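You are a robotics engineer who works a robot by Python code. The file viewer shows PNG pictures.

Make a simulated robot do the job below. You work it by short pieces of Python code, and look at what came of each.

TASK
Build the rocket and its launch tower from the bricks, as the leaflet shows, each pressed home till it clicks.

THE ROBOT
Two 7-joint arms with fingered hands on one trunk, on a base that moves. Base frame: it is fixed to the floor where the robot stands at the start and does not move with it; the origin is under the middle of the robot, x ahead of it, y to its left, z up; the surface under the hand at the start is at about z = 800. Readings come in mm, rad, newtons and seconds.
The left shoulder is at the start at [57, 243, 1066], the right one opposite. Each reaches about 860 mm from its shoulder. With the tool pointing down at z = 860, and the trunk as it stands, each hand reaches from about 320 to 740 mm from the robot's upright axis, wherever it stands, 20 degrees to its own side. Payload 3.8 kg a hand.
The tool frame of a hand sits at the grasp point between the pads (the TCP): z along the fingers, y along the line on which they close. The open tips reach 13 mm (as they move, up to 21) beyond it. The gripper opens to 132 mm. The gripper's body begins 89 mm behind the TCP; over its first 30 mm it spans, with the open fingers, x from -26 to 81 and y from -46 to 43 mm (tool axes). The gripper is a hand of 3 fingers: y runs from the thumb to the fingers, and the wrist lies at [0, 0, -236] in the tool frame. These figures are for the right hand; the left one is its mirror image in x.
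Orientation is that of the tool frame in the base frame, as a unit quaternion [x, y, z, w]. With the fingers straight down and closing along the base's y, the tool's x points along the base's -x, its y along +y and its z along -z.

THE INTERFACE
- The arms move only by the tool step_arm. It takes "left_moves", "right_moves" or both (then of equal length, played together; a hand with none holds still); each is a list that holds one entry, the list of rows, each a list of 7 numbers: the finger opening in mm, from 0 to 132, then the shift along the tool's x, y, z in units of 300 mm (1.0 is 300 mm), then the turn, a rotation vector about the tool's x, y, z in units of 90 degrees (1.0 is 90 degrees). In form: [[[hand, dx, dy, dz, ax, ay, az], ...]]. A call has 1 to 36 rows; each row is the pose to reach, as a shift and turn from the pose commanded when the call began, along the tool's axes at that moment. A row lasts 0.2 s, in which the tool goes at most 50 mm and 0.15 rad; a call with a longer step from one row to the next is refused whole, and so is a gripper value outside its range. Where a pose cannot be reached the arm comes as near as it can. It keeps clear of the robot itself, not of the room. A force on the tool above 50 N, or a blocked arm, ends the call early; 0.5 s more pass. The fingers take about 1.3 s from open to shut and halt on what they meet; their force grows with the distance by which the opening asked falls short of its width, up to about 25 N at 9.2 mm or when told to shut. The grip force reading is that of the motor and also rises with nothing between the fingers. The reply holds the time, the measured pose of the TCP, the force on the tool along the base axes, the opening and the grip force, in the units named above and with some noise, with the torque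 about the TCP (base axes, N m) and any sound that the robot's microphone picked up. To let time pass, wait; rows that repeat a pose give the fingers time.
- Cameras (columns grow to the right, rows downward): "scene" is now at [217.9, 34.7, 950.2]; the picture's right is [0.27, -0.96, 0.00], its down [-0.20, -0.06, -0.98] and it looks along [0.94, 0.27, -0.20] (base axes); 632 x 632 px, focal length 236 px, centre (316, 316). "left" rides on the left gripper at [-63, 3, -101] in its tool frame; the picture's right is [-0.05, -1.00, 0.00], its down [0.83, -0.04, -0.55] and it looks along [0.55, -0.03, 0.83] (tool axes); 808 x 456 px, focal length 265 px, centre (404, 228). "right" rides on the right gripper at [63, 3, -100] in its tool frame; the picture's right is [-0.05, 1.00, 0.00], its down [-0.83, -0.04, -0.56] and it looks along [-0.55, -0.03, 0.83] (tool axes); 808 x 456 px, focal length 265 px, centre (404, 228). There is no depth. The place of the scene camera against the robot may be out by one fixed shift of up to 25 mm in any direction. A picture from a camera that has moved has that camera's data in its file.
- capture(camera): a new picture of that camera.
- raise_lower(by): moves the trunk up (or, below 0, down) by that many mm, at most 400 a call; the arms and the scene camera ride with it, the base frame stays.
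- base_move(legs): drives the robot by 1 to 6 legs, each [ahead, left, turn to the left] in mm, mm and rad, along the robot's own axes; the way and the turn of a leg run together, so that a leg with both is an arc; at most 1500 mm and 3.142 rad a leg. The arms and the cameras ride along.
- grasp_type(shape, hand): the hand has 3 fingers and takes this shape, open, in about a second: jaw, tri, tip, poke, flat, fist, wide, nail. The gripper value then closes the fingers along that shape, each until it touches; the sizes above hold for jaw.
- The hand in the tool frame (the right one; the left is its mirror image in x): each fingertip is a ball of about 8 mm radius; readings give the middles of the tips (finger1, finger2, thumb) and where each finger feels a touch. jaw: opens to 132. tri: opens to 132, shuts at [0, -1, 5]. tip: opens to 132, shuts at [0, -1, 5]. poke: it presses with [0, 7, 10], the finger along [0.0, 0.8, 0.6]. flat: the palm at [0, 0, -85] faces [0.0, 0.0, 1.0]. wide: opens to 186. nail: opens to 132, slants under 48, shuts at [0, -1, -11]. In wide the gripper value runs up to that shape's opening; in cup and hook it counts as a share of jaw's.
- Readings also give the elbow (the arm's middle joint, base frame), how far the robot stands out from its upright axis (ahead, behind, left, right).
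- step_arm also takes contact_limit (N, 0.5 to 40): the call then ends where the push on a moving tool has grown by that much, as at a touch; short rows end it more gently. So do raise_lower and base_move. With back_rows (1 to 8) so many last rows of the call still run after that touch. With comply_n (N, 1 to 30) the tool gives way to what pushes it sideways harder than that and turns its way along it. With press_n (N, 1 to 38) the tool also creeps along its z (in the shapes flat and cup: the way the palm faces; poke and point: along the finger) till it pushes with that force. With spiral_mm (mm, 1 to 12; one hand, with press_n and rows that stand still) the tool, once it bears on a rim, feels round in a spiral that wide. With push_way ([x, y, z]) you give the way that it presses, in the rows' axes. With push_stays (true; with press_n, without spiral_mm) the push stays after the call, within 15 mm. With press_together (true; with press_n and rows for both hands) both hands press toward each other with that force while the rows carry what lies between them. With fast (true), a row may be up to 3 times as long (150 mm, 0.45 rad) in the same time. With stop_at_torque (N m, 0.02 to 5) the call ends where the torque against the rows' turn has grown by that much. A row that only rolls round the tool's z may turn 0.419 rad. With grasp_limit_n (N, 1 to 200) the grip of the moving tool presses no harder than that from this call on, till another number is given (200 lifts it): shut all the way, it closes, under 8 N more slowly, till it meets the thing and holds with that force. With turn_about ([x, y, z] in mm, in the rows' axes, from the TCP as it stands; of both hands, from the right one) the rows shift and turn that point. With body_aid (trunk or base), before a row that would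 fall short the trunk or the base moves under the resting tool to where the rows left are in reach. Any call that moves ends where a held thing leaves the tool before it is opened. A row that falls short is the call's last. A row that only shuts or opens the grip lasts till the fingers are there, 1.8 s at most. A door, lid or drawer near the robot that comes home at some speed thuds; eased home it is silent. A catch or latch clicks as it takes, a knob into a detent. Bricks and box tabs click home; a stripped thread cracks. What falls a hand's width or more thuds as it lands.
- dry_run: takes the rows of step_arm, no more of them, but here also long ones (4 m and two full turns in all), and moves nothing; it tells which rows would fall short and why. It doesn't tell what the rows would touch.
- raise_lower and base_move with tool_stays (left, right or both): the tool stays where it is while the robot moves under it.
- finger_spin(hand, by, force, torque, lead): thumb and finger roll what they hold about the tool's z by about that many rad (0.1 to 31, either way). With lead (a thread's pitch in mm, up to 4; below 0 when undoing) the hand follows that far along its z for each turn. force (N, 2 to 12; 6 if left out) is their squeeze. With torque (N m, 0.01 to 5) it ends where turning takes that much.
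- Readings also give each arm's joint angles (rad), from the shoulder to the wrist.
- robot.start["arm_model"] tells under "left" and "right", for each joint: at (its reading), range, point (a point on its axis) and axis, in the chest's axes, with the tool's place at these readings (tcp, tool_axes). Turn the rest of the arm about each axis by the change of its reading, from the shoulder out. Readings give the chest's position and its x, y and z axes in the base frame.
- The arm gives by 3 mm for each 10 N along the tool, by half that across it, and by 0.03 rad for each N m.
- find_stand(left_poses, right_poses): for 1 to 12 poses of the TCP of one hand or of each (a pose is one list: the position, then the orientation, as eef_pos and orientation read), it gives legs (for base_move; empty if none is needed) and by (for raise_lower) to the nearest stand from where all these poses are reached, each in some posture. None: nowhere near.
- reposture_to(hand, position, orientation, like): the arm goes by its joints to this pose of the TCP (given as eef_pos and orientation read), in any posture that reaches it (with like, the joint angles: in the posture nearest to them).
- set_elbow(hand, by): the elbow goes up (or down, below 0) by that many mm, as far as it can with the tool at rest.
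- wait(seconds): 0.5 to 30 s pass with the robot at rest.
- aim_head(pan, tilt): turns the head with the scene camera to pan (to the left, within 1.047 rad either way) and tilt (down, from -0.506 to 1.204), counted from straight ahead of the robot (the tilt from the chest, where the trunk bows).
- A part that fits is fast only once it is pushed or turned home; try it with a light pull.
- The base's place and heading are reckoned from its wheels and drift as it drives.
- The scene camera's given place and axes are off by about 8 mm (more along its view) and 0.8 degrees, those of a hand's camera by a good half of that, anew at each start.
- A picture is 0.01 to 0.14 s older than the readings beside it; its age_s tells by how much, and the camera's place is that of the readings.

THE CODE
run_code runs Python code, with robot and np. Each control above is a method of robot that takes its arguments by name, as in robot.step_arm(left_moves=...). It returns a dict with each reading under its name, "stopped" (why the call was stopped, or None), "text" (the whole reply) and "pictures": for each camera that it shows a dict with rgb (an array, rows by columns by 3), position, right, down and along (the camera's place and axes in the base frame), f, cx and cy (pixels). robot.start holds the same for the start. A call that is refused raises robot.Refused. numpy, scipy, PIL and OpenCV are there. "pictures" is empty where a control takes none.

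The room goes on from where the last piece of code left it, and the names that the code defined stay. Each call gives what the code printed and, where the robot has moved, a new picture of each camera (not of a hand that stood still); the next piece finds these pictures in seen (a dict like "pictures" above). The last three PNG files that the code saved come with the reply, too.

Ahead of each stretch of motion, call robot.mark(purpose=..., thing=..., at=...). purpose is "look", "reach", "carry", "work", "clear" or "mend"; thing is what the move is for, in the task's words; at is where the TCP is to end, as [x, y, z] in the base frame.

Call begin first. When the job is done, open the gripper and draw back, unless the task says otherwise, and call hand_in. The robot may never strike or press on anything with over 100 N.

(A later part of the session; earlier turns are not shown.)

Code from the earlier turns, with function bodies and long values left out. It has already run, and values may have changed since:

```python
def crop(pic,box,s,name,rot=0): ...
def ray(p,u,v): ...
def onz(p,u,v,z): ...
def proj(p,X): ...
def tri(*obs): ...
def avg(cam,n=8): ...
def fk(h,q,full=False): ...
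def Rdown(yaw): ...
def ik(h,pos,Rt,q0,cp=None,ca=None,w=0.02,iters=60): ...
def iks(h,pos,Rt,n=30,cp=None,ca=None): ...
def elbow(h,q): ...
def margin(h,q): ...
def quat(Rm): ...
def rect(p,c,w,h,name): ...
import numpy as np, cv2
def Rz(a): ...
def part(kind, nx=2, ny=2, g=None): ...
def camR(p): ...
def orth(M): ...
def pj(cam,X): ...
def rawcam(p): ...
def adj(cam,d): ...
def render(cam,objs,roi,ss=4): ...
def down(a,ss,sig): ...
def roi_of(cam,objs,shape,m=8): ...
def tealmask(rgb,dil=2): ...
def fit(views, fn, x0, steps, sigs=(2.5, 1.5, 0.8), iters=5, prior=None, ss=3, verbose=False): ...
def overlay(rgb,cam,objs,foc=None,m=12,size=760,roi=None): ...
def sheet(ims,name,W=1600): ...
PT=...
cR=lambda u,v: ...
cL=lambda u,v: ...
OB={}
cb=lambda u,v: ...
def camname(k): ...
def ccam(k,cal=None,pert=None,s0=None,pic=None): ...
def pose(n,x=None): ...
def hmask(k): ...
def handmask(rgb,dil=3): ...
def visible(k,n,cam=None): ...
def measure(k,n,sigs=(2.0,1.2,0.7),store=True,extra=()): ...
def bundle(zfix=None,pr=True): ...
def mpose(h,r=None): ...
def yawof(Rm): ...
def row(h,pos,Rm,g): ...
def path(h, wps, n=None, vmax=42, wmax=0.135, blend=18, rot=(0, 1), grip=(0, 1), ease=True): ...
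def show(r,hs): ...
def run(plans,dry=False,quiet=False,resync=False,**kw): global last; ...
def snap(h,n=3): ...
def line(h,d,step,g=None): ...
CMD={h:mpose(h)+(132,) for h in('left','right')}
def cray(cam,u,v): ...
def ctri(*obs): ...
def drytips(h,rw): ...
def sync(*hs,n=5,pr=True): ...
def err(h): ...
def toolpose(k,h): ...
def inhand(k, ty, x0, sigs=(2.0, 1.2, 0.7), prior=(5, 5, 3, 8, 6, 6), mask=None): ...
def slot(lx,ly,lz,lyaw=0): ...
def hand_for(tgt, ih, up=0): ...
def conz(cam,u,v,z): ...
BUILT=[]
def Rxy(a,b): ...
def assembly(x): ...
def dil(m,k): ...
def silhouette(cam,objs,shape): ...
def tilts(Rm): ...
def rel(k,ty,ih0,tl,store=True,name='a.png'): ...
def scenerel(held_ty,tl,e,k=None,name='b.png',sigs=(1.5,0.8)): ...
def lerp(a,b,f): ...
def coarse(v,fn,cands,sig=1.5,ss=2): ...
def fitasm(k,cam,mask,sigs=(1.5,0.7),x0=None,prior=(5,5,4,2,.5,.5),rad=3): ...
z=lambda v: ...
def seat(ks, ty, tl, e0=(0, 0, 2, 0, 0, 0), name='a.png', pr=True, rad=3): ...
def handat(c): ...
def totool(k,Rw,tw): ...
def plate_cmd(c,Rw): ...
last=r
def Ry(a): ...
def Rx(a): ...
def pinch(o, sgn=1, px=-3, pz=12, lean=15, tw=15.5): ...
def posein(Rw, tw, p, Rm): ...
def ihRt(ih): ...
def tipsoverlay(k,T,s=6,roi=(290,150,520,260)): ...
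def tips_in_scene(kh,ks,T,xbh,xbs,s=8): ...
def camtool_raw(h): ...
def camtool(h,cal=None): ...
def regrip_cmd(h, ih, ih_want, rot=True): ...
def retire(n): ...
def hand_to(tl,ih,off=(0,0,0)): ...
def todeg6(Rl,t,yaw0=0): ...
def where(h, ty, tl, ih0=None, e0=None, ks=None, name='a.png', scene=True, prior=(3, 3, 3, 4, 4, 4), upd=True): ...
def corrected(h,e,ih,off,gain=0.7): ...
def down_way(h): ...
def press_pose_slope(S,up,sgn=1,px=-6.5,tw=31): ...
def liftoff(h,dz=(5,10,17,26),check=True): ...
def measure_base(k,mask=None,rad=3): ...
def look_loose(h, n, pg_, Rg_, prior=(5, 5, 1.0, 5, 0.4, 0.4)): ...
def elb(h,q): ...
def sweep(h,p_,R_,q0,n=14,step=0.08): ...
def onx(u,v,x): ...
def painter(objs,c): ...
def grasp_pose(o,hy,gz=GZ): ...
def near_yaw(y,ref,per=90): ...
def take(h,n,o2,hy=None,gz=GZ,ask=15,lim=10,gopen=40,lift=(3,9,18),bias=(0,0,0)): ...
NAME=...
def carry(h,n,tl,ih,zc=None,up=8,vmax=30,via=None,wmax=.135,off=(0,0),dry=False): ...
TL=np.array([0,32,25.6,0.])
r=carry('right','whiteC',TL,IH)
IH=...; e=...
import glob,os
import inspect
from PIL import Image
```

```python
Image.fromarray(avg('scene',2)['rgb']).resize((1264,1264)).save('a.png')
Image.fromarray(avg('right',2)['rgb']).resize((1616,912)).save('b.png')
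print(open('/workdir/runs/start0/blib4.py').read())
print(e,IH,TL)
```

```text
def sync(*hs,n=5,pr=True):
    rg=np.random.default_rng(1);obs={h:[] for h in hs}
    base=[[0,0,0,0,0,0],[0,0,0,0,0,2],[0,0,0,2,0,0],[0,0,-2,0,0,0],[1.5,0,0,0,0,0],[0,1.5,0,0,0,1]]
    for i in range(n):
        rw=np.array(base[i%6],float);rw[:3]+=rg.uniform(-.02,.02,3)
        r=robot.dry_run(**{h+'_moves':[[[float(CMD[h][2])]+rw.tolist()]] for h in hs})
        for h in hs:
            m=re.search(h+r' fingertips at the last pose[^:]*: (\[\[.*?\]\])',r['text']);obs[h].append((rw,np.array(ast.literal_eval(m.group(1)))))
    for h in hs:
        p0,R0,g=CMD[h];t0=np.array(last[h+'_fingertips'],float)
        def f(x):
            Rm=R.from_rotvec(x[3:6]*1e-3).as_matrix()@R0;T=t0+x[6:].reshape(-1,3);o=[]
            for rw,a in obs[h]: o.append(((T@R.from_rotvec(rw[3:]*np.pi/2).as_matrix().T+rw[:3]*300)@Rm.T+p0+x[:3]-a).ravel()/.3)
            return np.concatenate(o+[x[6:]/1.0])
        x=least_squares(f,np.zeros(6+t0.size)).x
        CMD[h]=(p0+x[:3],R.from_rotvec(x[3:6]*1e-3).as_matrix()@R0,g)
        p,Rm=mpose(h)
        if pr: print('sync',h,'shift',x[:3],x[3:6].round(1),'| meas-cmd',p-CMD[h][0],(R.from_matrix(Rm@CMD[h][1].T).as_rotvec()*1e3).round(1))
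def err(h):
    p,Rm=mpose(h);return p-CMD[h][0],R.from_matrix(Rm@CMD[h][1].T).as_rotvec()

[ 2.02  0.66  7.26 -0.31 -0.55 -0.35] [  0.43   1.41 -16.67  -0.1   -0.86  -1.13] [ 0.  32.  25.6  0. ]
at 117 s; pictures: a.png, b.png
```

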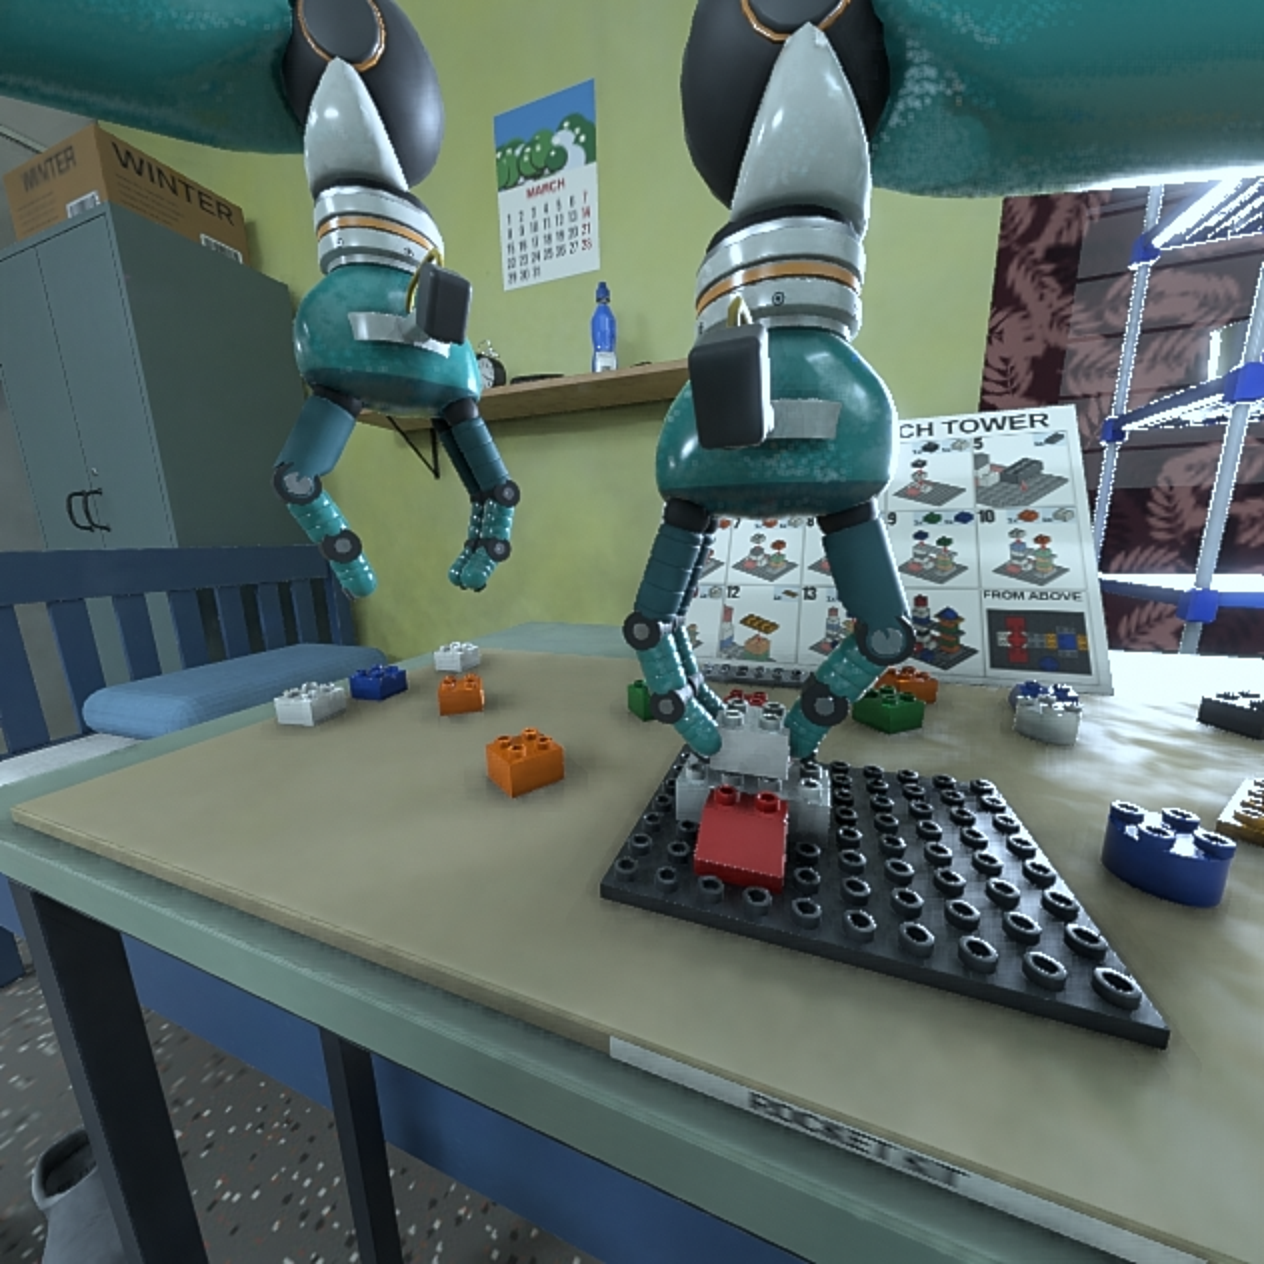

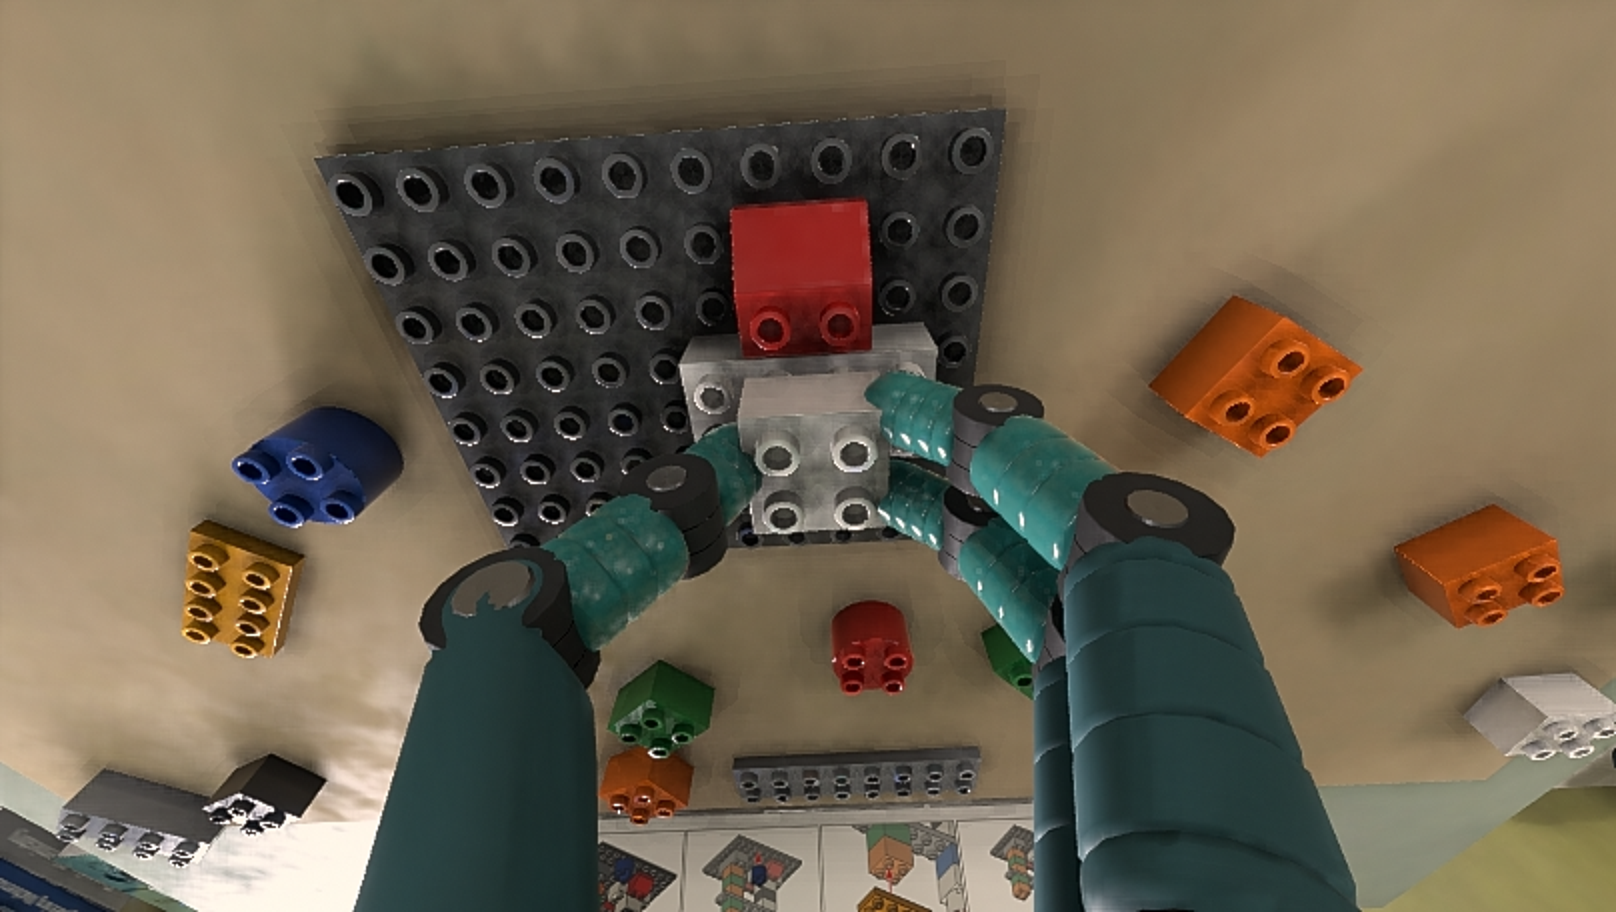

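```python
w=corrected('right',e,IH,(0,0,5.6));w2=corrected('right',e,IH,(0,0,2.3))
robot.mark(purpose='carry',thing=NAME['whiteC'],at=w2[0].tolist())
r=run({'right':[w,lerp(w,w2,.5),w2]})
e,IH=where('right','b22',TL,ih0=IH,prior=(1.5,1.5,1.5,3,3,3))
```

```text
t=117.6 | R [554.4 167.1 856.4] yaw -4.6 tilt [-0.9  0.8] F [-0.1 -0.2  2. ] gap 19.4 gf 9.9
    {'right_touch': [[12.0, 16.3, 5.1], [-12.4, 17.3, 5.2], [0.5, -14.6, 3.9]], "right joints allow a turn about the tool's z of": [2.793, -3.142]}
   R6 base [553.05 136.94 809.95  -4.79   0.02  -0.12] [14.3]
   S24 base [552.96 137.31 809.81  -4.72  -0.02   0.06] [31.6]
  start [ 0.35  0.12  3.43  0.07  0.05 -1.84] 
brick-seat [ 0.14  0.19  3.78  0.02  0.2  -1.91] +- [0.06 0.05 0.05 0.08 0.13 0.11] [22.2 24.2]
  inhand [  1.01   1.49 -16.43  -0.14  -0.52  -2.85]
at 118 s; pictures: scene, right, a.png
```

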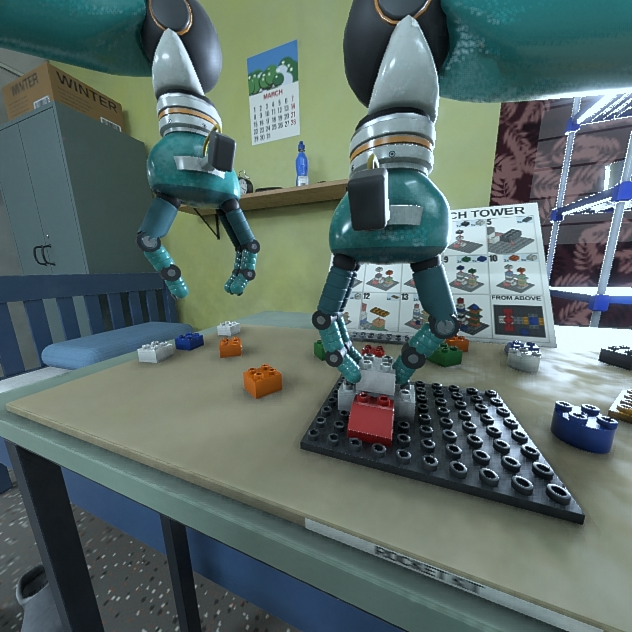

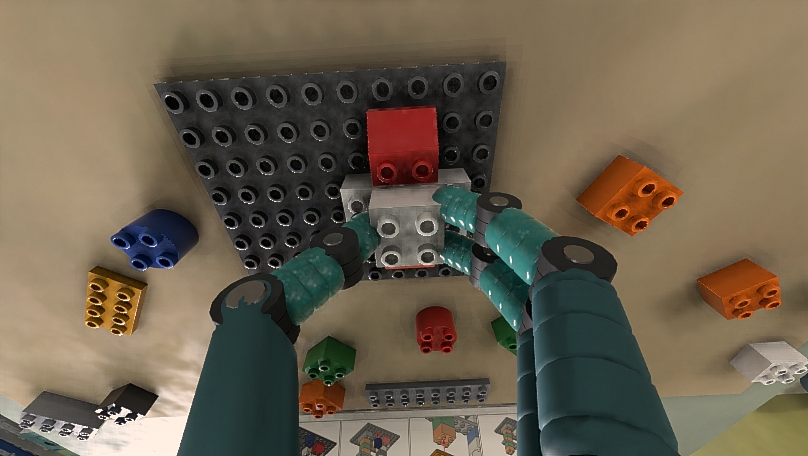

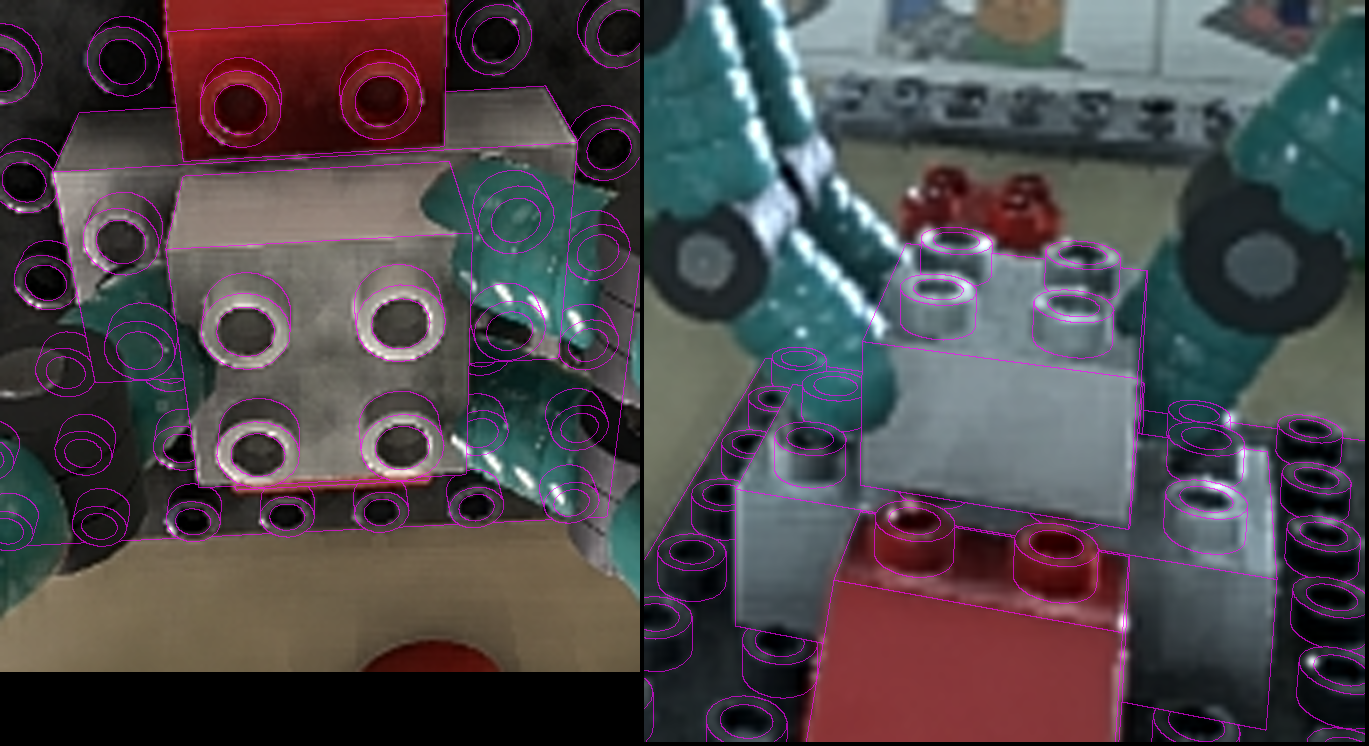

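```python
p0,R0,g=CMD['right']
robot.mark(purpose='work',thing=NAME['whiteC'],at=(p0-[0,0,3.8]).tolist())
r=run({'right':[(p0,R0,15)]*5},press_n=15,push_way=down_way('right'))
sync('right')
e,IH=where('right','b22',TL,ih0=IH,prior=(1.5,1.5,3,3,3,3))
```

```text
t=118.8 | R [553.6 166.1 853.2] yaw -4.6 tilt [-0.5  0.8] F [-0.6 -1.8 16.4] gap 20.1 gf 9.8
    {'left_mean force': [-0.2, -0.06, 0.02], 'right_mean force': [-0.78, -1.43, 10.54], 'right_touch': [[12.8, 16.3, 4.5], [-12.0, 17.0, 5.4], [1.3, -16.0, 7.3]], "right joints allow a turn about the tool's z of": [2.793, -3.142]}
sync right shift [ 0.36  0.59 -6.48] [-0.6  5.3 -0.3] | meas-cmd [-0.36 -0.59  6.48] [ 0.6 -5.3  0.3]
   R7 base [551.69 137.56 810.73  -4.62  -0.    -0.15] [15.]
   S25 base [552.19 137.64 809.98  -4.55  -0.02   0.08] [31.1]
  start [ 0.9  -0.08  2.31 -0.02 -0.47 -1.41] 
brick-seat [ 0.98 -0.12  2.28 -0.15 -0.58 -1.54] +- [0.06 0.05 0.05 0.09 0.13 0.1 ] [23.1 26.7]
  inhand [  0.92   1.13 -15.39  -0.18  -1.38  -2.3 ]
at 119 s; pictures: scene, a.png
```

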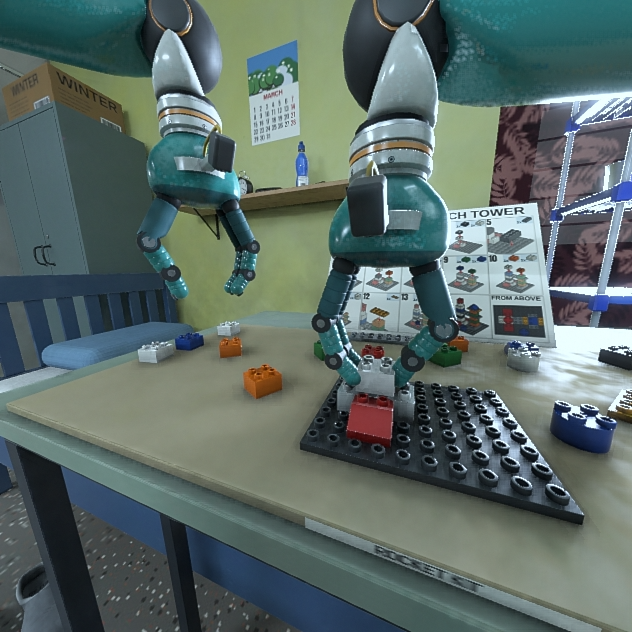

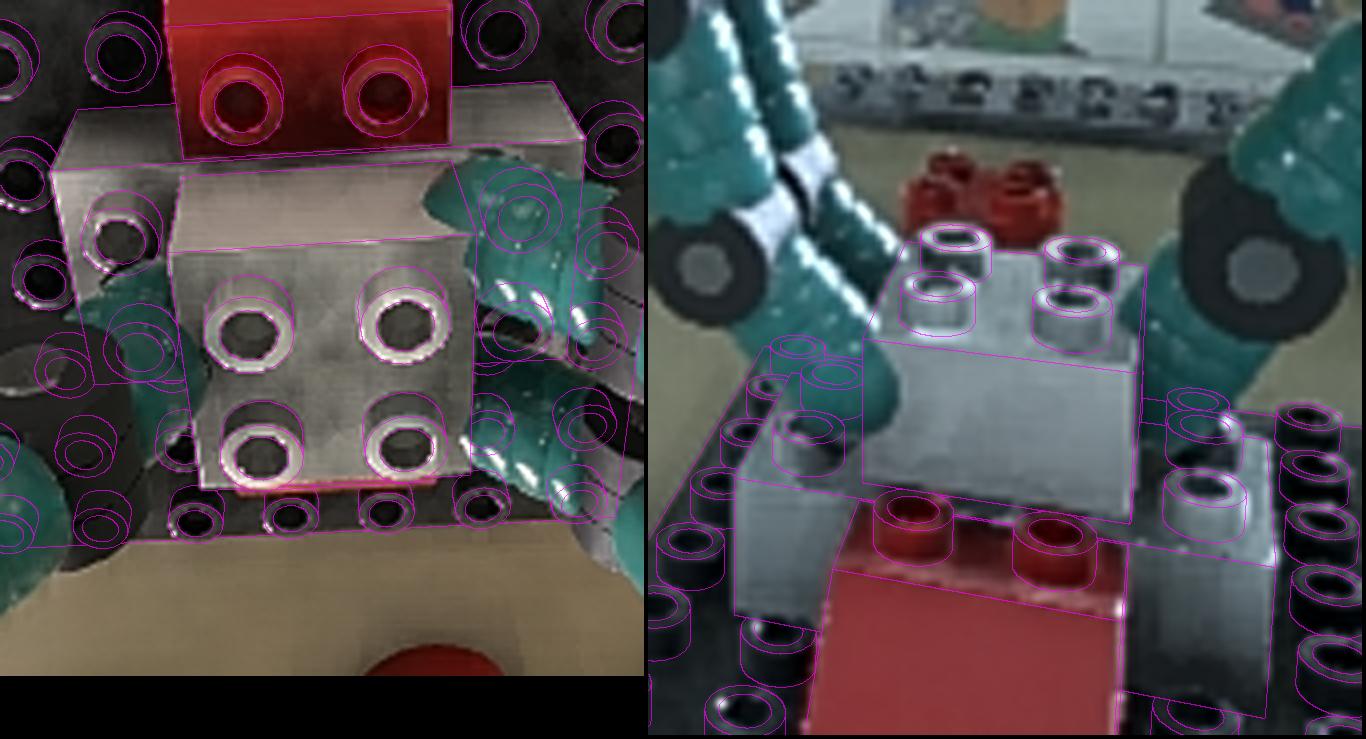

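```python
p0,R0,g=CMD['right']
r=run({'right':[(p0+Rz(-4.6)@[-0.7,0,0],R0,15)]*4},press_n=22,push_way=down_way('right'))
sync('right')
e,IH=where('right','b22',TL,ih0=IH,prior=(1.5,1.5,3,3,3,3))
```

```text
t=119.8 | R [553.9 166.4 852.1] yaw -4.6 tilt [-0.4  0.8] F [ 0.6 -0.8 21.7] gap 21.5 gf 9.6
    {'left_mean force': [0.29, -0.03, -0.08], 'right_mean force': [1.1, -1.89, 21.02], 'right_touch': [[13.0, 16.8, 5.7], [-12.7, 17.2, 4.4], [2.0, -17.1, 9.2]], "right joints allow a turn about the tool's z of": [2.793, -3.142]}
sync right shift [-0.64  0.31 -8.73] [-0.5  6.4 -0.2] | meas-cmd [ 0.64 -0.31  8.73] [ 0.5 -6.4  0.2]
   R8 base [552.31 137.19 810.35  -4.73   0.02  -0.09] [15.2]
   S26 base [552.32 137.63 809.81  -4.54   0.01   0.05] [30.1]
  start [ 0.72  0.    1.95  0.09 -0.84 -1.74] 
brick-seat [ 0.87 -0.08  1.87 -0.07 -1.05 -1.97] +- [0.06 0.06 0.06 0.09 0.14 0.11] [23.8 26.3]
  inhand [  0.93   1.38 -15.19  -0.14  -1.69  -2.57]
at 120 s; pictures: scene, a.png
```

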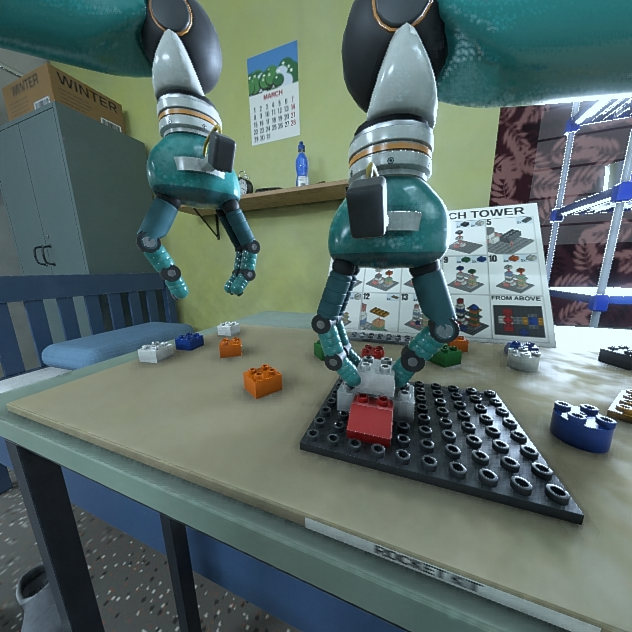

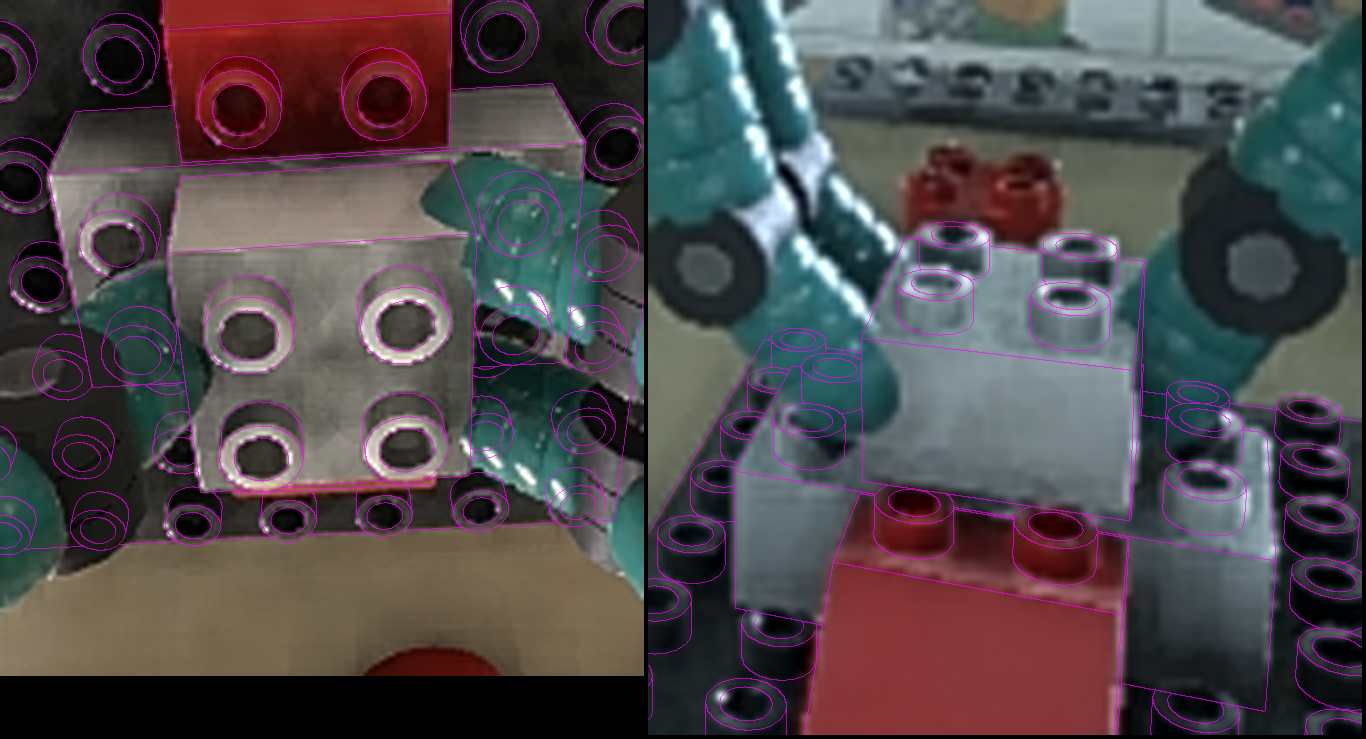

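```python
print(last['left_fingertips'],last['right_fingertips'])
src='''
def totop(h,tl,e,ty='b22',gopen=38,hov=1.5,xy=(0,0),Rt=None):
    # let go of a seated brick and bring the nearly shut tips over its studs
    sync(h,pr=False);pm,Rm=mpose(h);p0,R0,g=CMD[h];ps=np.r_[p0[:2],max(p0[2],pm[2]-0.3)]
    S=slot(*tl);B=Rz(OB['base']['x'][3]);c=S[:3]+B@np.r_[np.array(e[:2])*0.5+xy,0];zt=S[2]+e[2]+PT[ty]['h']+4.5+13
    R1=Rdown(near_yaw(S[3],yawof(R0))) if Rt is None else Rt
    q=np.r_[c[:2],zt];a=(ps,R0,gopen);b=(q+[0,0,5],R1,gopen);m=lerp(a,b,.5)
    robot.mark(purpose='work',thing=CUR[0],at=q.tolist())
    rows=[(ps+[0,0,1],R0,g+14),(ps+[0,0,3.5],R0,gopen),m,(q+[0,0,4],R1,gopen-6),(q+[0,0,6],R1,16),(q+[0,0,5],R1,4),(q+[0,0,hov],R1,4)]
    return run({h:rows},grasp_limit_n=200)
def press(h,f,n=5):
    p0,R0,g=CMD[h];r=run({h:[(p0,R0,g)]*n},press_n=f,push_way=down_way(h));sync(h);return r
'''
open('blib10.py','w').write(src);exec(compile(src,'/workdir/runs/start0/blib10.py','exec'))
CUR=[NAME['whiteC']]
r=totop('right',TL,e)
e,_=where('right','b22',TL,e0=np.array([0,0,3,0,0,0.]),prior=(1.5,1.5,3,3,3,3))
```

```text
[[-12.0, 29.6, 6.1], [11.5, 30.2, 6.5], [0.1, -31.0, 4.8]] [[11.3, 19.7, 4.7], [-11.6, 20.8, 5.0], [0.5, -16.5, 3.5]]
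t=121.7 | R [554.5 170.6 876.4] yaw -4.6 tilt [-0.2  0. ] F [-0.2 -0.2  0. ] gap 6.3 gf 1.2
    {"right joints allow a turn about the tool's z of": [2.793, -3.142]}
   R9 base [551.63 136.9  810.92  -4.65  -0.14  -0.05] [15.1]
   S27 base [552.49 137.24 809.96  -4.54  -0.03   0.05] [30.1]
  start [0. 0. 3. 0. 0. 0.] 
brick-seat [ 0.38 -0.12  2.37 -0.26 -1.74  0.46] +- [0.1  0.08 0.12 0.23 0.26 0.31] [23.9 21.2]
  inhand [ -0.17  -1.13 -37.04  -0.26  -1.74   0.16]
at 122 s; pictures: scene, right, a.png
```

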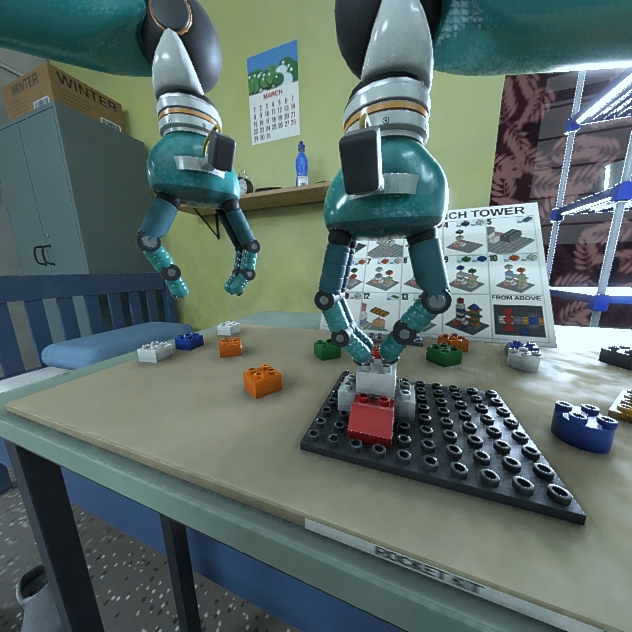

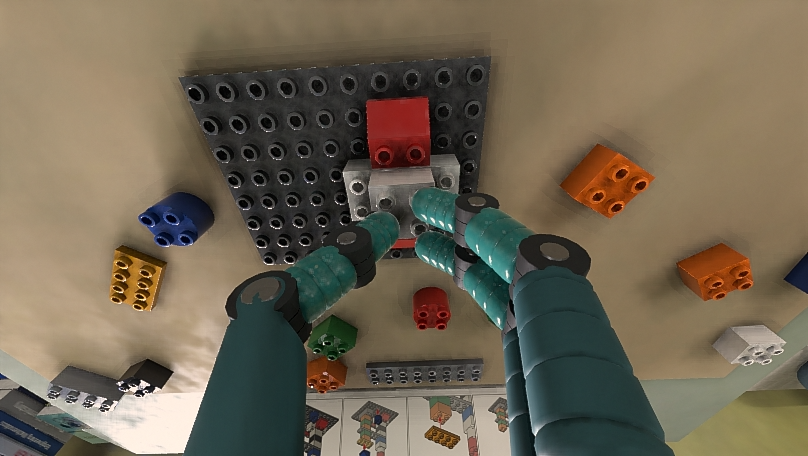

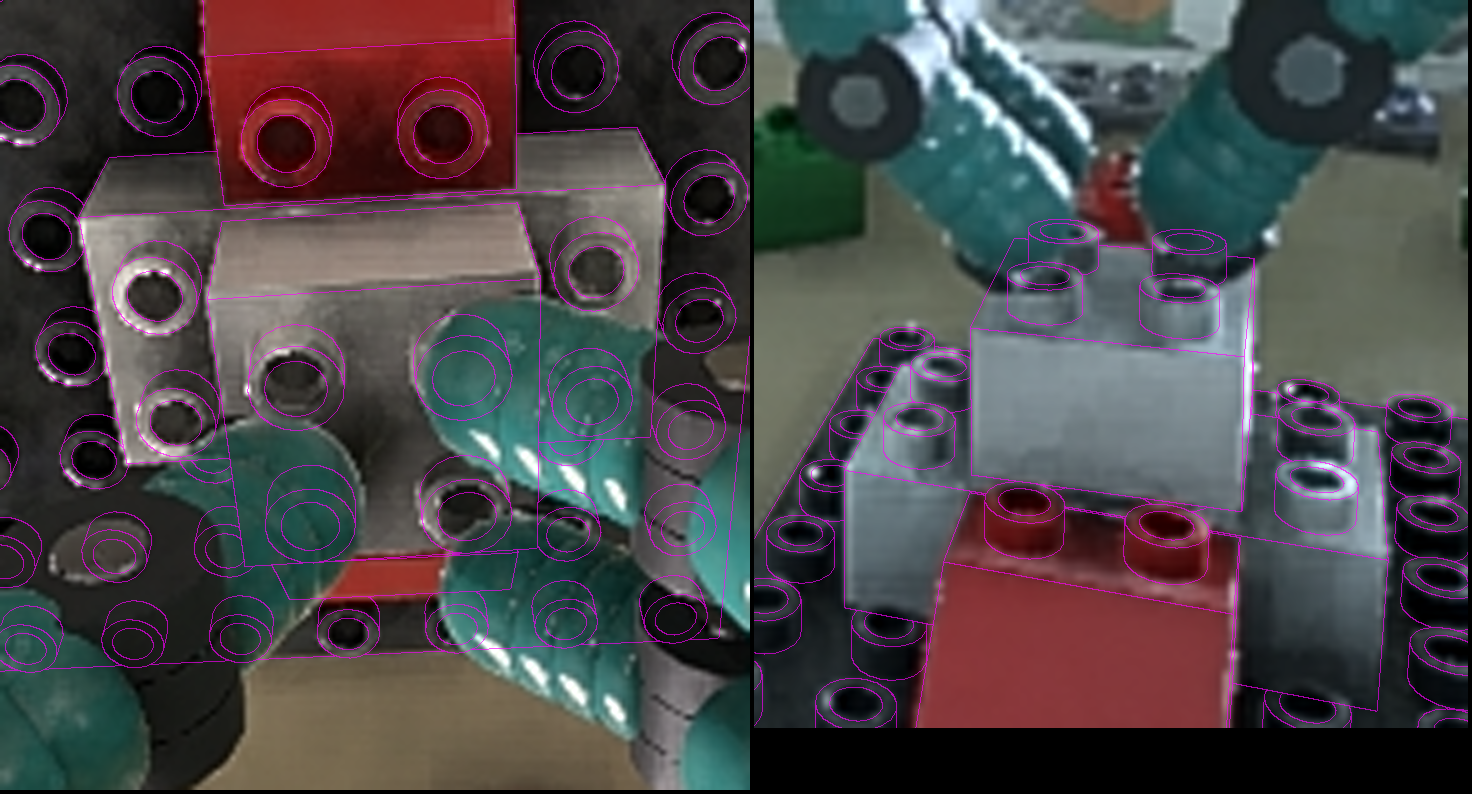

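```python
r=press('right',19,n=5)
```

```text
t=122.9 | R [555.7 170.9 871.3] yaw -4.6 tilt [-0.1  0.2] F [-0.2 -1.3 16.3] gap 5.1 gf 3.3
    {'left_mean force': [0.01, 0.03, 0.04], 'right_mean force': [0.21, -1.26, 12.39], 'right_touch': [[8.5, 3.6, 12.0], [-8.0, 4.0, 12.1], [5.0, -7.0, 12.2]], "right joints allow a turn about the tool's z of": [2.793, -3.142], 'heard': 'click'}
sync right shift [-0.43 -1.62 -8.93] [-3.8 -1.3 -0.4] | meas-cmd [0.43 1.62 8.93] [3.8 1.3 0.4]
at 123 s; pictures: scene, right
```

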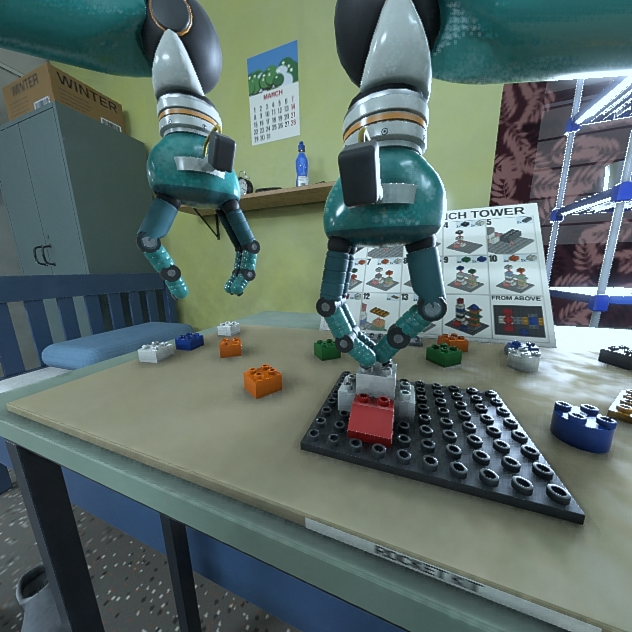

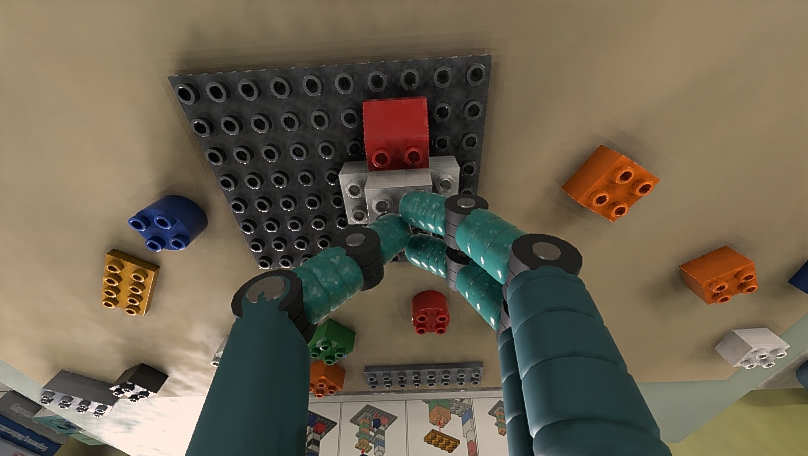

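```python
print(last['right_fingertips'])
BUILT.append(('b22',list(TL),'whiteC'))
p0=CMD['right'][0]
robot.mark(purpose='clear',thing=NAME['whiteC'],at=(p0+[0,0,26]).tolist())
r=liftoff('right')
print(OB['base']['x'])
```

```text
[[12.3, 5.6, 2.9], [-11.3, 6.6, 2.9], [0.6, -6.0, 2.1]]
t=124.2 STOP:stopped in row 4 (right hand): the held thing left the tool; the commanded pose is now the measured one | R [556.5 167.9 878.2] yaw -4.6 tilt [-0.1  0. ] F [-0.1  0.2  0.5] gap 5.0 gf 0.2
    {"right joints allow a turn about the tool's z of": [2.793, -3.142], 'stopped in row 4 (right hand)': 'the held thing left the tool; the commanded pose is now the measured one'}
S28 base [552.63 137.25 809.85  -4.5    0.     0.02] [30.6]
[552.63 137.25 809.8   -4.5 ]
at 124 s; pictures: scene, right
```

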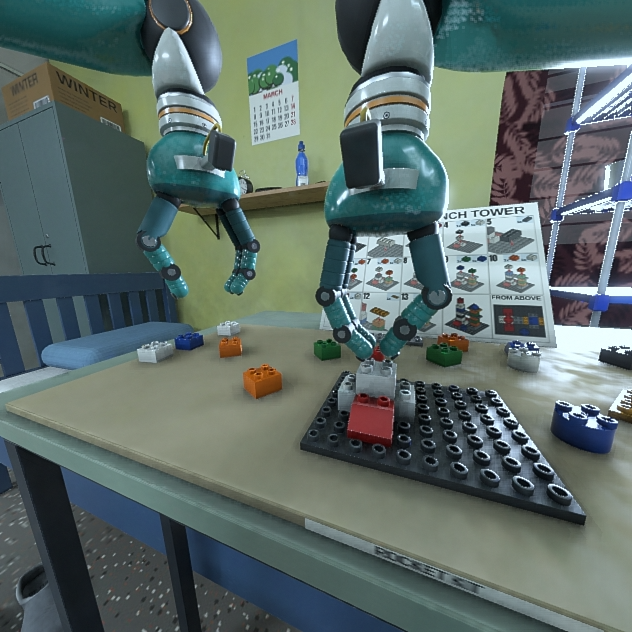

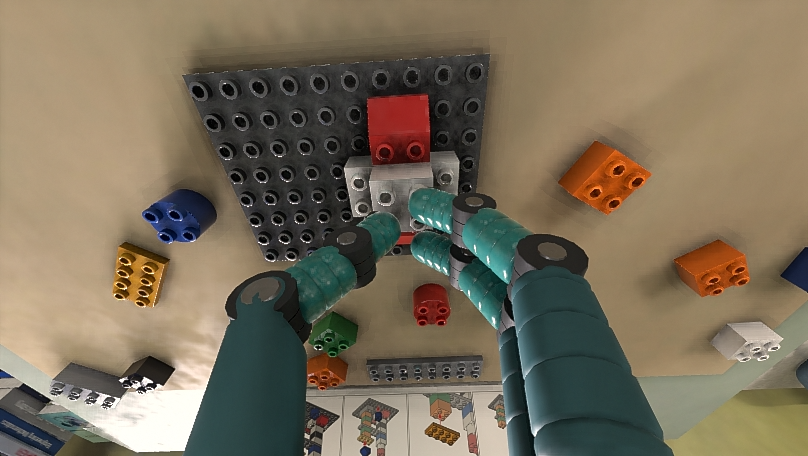

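```python
src='''
def hover(h,n,hy,via=None,up=24,g=44,vmax=42,zc=None,dry=False,other=None,**kw):
    o=OB[n]['x'];per=90 if OB[n]['ty'] in('b22','round') else 180
    if OB[n]['ty']!='slope': o[3]=near_yaw(o[3],hy,per)
    pg,Rg=grasp_pose(o,hy if OB[n]['ty']=='slope' else near_yaw(o[3],hy,90));p1=pg+[0,0,up];p0=CMD[h][0];d=p1[:2]-p0[:2];u=d/np.linalg.norm(d)
    zc=zc or max(p0[2]+8,872)
    pts=via if via is not None else [np.r_[p0[:2]+u*15,zc],np.r_[p0[:2]+d*.5,zc],np.r_[p1[:2]-u*10,p1[2]+18]]
    pl=path(h,(list(pts)+[p1],Rg,g),vmax=vmax,blend=14,rot=(.05,.85),grip=(.1,.6),**kw)
    rr=robot.dry_run(**{h+'_moves':[[row(h,*w) for w in (pl+[(pg,Rg,g)])[-36:]]]})
    if 'every row' not in rr['text'] or dry: print(rr['text']);return None
    robot.mark(purpose='reach',thing=NAME[n],at=pg.tolist());CUR[0]=NAME[n]
    r=run({h:pl} if other is None else dict(other,**{h:pl}))
    return pg,Rg
'''
open('blib11.py','w').write(src);exec(compile(src,'/workdir/runs/start0/blib11.py','exec'))
sync('right')
pg,Rg=hover('right','black',21)
o2=look_loose('right','black',pg,Rg);print(o2)
```

```text
sync right shift [-0.9   0.81 -0.48] [ 0.2  1.4 -0.3] | meas-cmd [ 0.9  -0.81  0.48] [-0.2 -1.4  0.3]
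t=126.7 | R [ 745.8 -143.9  850.2] yaw 21.2 tilt [-0.3  0.2] F [ 0.3 -0.1 -0.2] gap 44.0 gf 0.1
    {"right joints allow a turn about the tool's z of": [4.189, -1.571]}
R10 black offset in brick axes [-0.93 -0.93 -0.55 -0.44] [0.04 0.01 0.07 0.07] [16.2]
[ 745.47 -145.75  809.24   20.9 ]
at 127 s; pictures: scene, right, a.png
```

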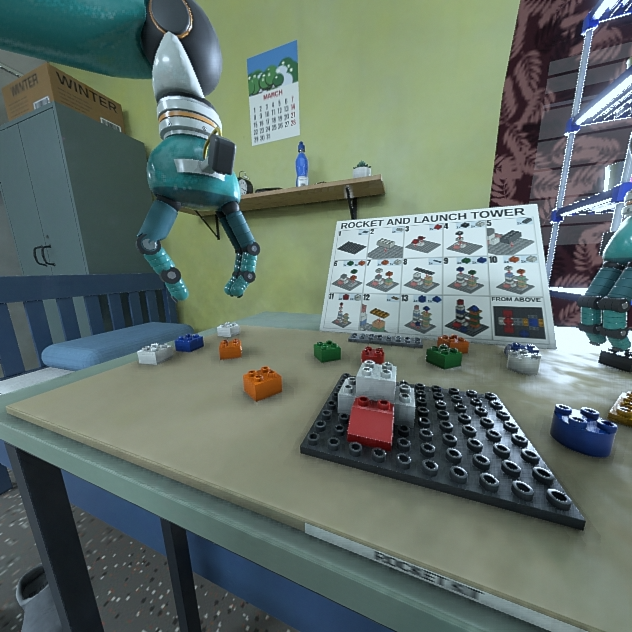

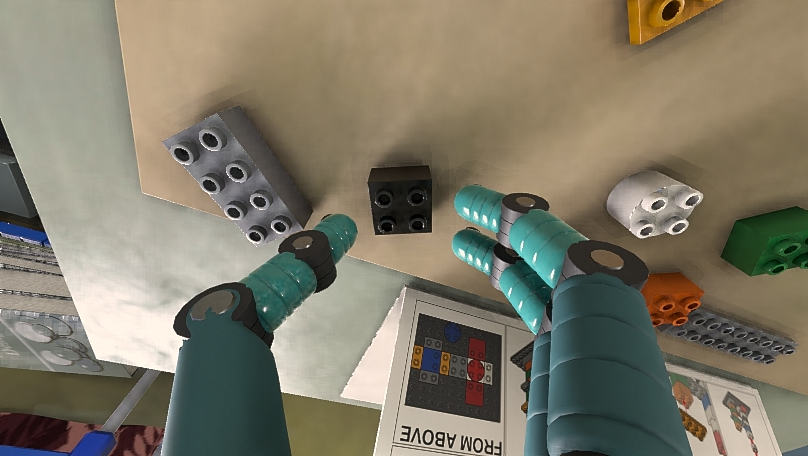

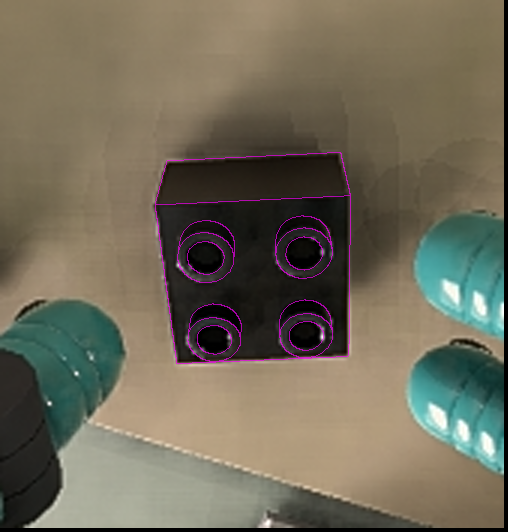

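```python
IH=take('right','black',o2)
```

```text
t=128.8 | R [ 744.1 -145.3  826.2] yaw 21.2 tilt [-0.2  0.2] F [ 0.2 -0.3 -1.2] gap 25.2 gf 10.2
    {'left_mean force': [0.04, -0.5, -0.45], 'right_mean force': [-0.13, -0.33, 0.2], 'right_touch': [[11.6, 14.6, 5.1], [-10.8, 14.4, 5.1], [0.2, -16.9, 4.1]], "right joints allow a turn about the tool's z of": [4.189, -1.571]}
t=129.8 | R [ 744.6 -143.7  843.8] yaw 21.2 tilt [-0.2  0.2] F [0.4 0.1 1.5] gap 24.5 gf 9.9
    {'right_touch': [[12.3, 15.0, 4.8], [-10.9, 14.8, 5.3], [-0.2, -16.9, 3.7]], "right joints allow a turn about the tool's z of": [4.189, -1.571]}
[[11.6, 20.3, 5.0], [-12.2, 19.7, 4.8], [-0.2, -21.7, 3.6]]
inhand [ -0.11  -0.65 -15.52   0.15   0.25  -0.16] [0.03 0.03 0.04 0.06 0.09 0.06] [11.9]
at 130 s; pictures: scene, right, a.png
```

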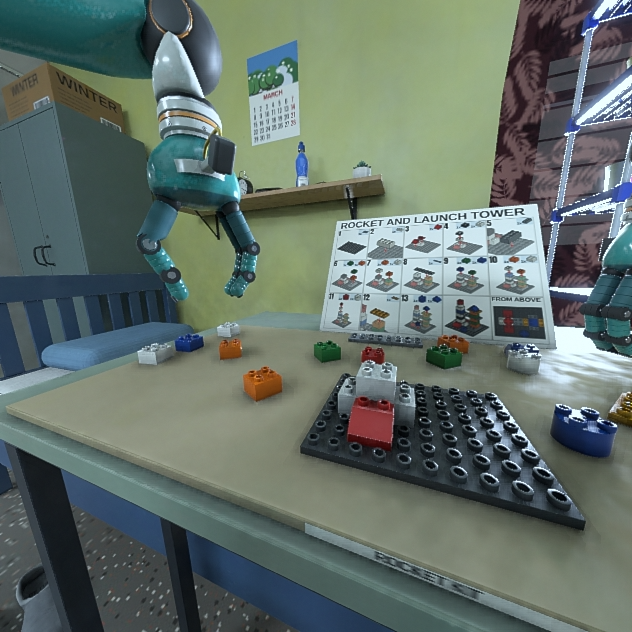

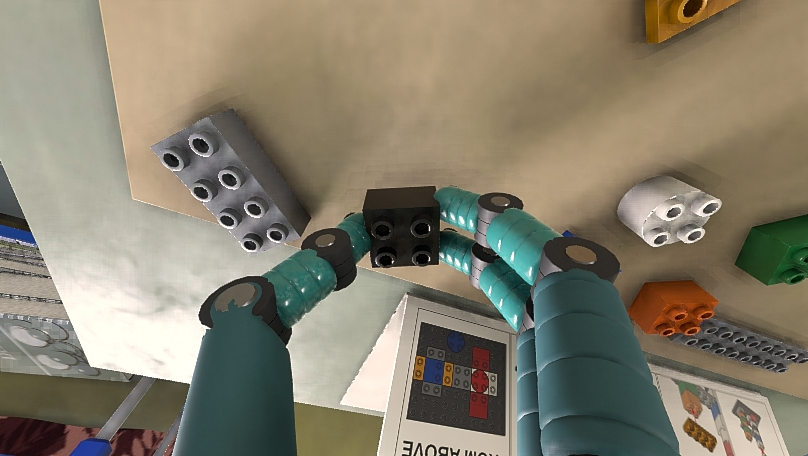

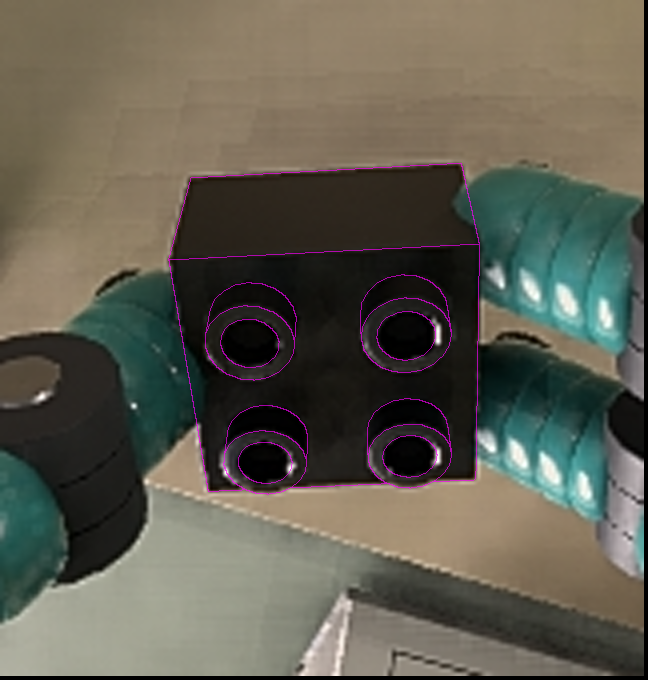

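```python
TL=[0,32,44.8,0]
r=carry('right','black',TL,IH,up=8,off=(-0.8,0))
e,IH=where('right','b22',TL,ih0=IH,prior=(1.5,1.5,1.5,3,3,3))
```

```text
t=133.1 | R [554.9 171.1 878.6] yaw -4.8 tilt [-0.3  0.1] F [ 0.2  1.  -0.2] gap 24.5 gf 10.4
    {'right_touch': [[11.4, 14.9, 4.9], [-11.5, 14.9, 5.3], [0.0, -17.4, 4.1]], "right joints allow a turn about the tool's z of": [2.793, -3.142]}
   R12 base [552.52 138.18 809.9   -4.61  -0.03  -0.1 ] [15.5]
   S29 base [552.51 137.34 809.92  -4.46   0.06   0.08] [32.4]
  start [-0.25  2.93  7.5  -0.05  0.13  0.62] 
brick-seat [-0.18  2.98  7.38 -0.12  0.2   0.64] +- [0.04 0.04 0.05 0.07 0.1  0.07] [12.5 25.2]
  inhand [ -0.17  -0.58 -15.44   0.06   0.16   0.17]
at 133 s; pictures: scene, right, a.png
```

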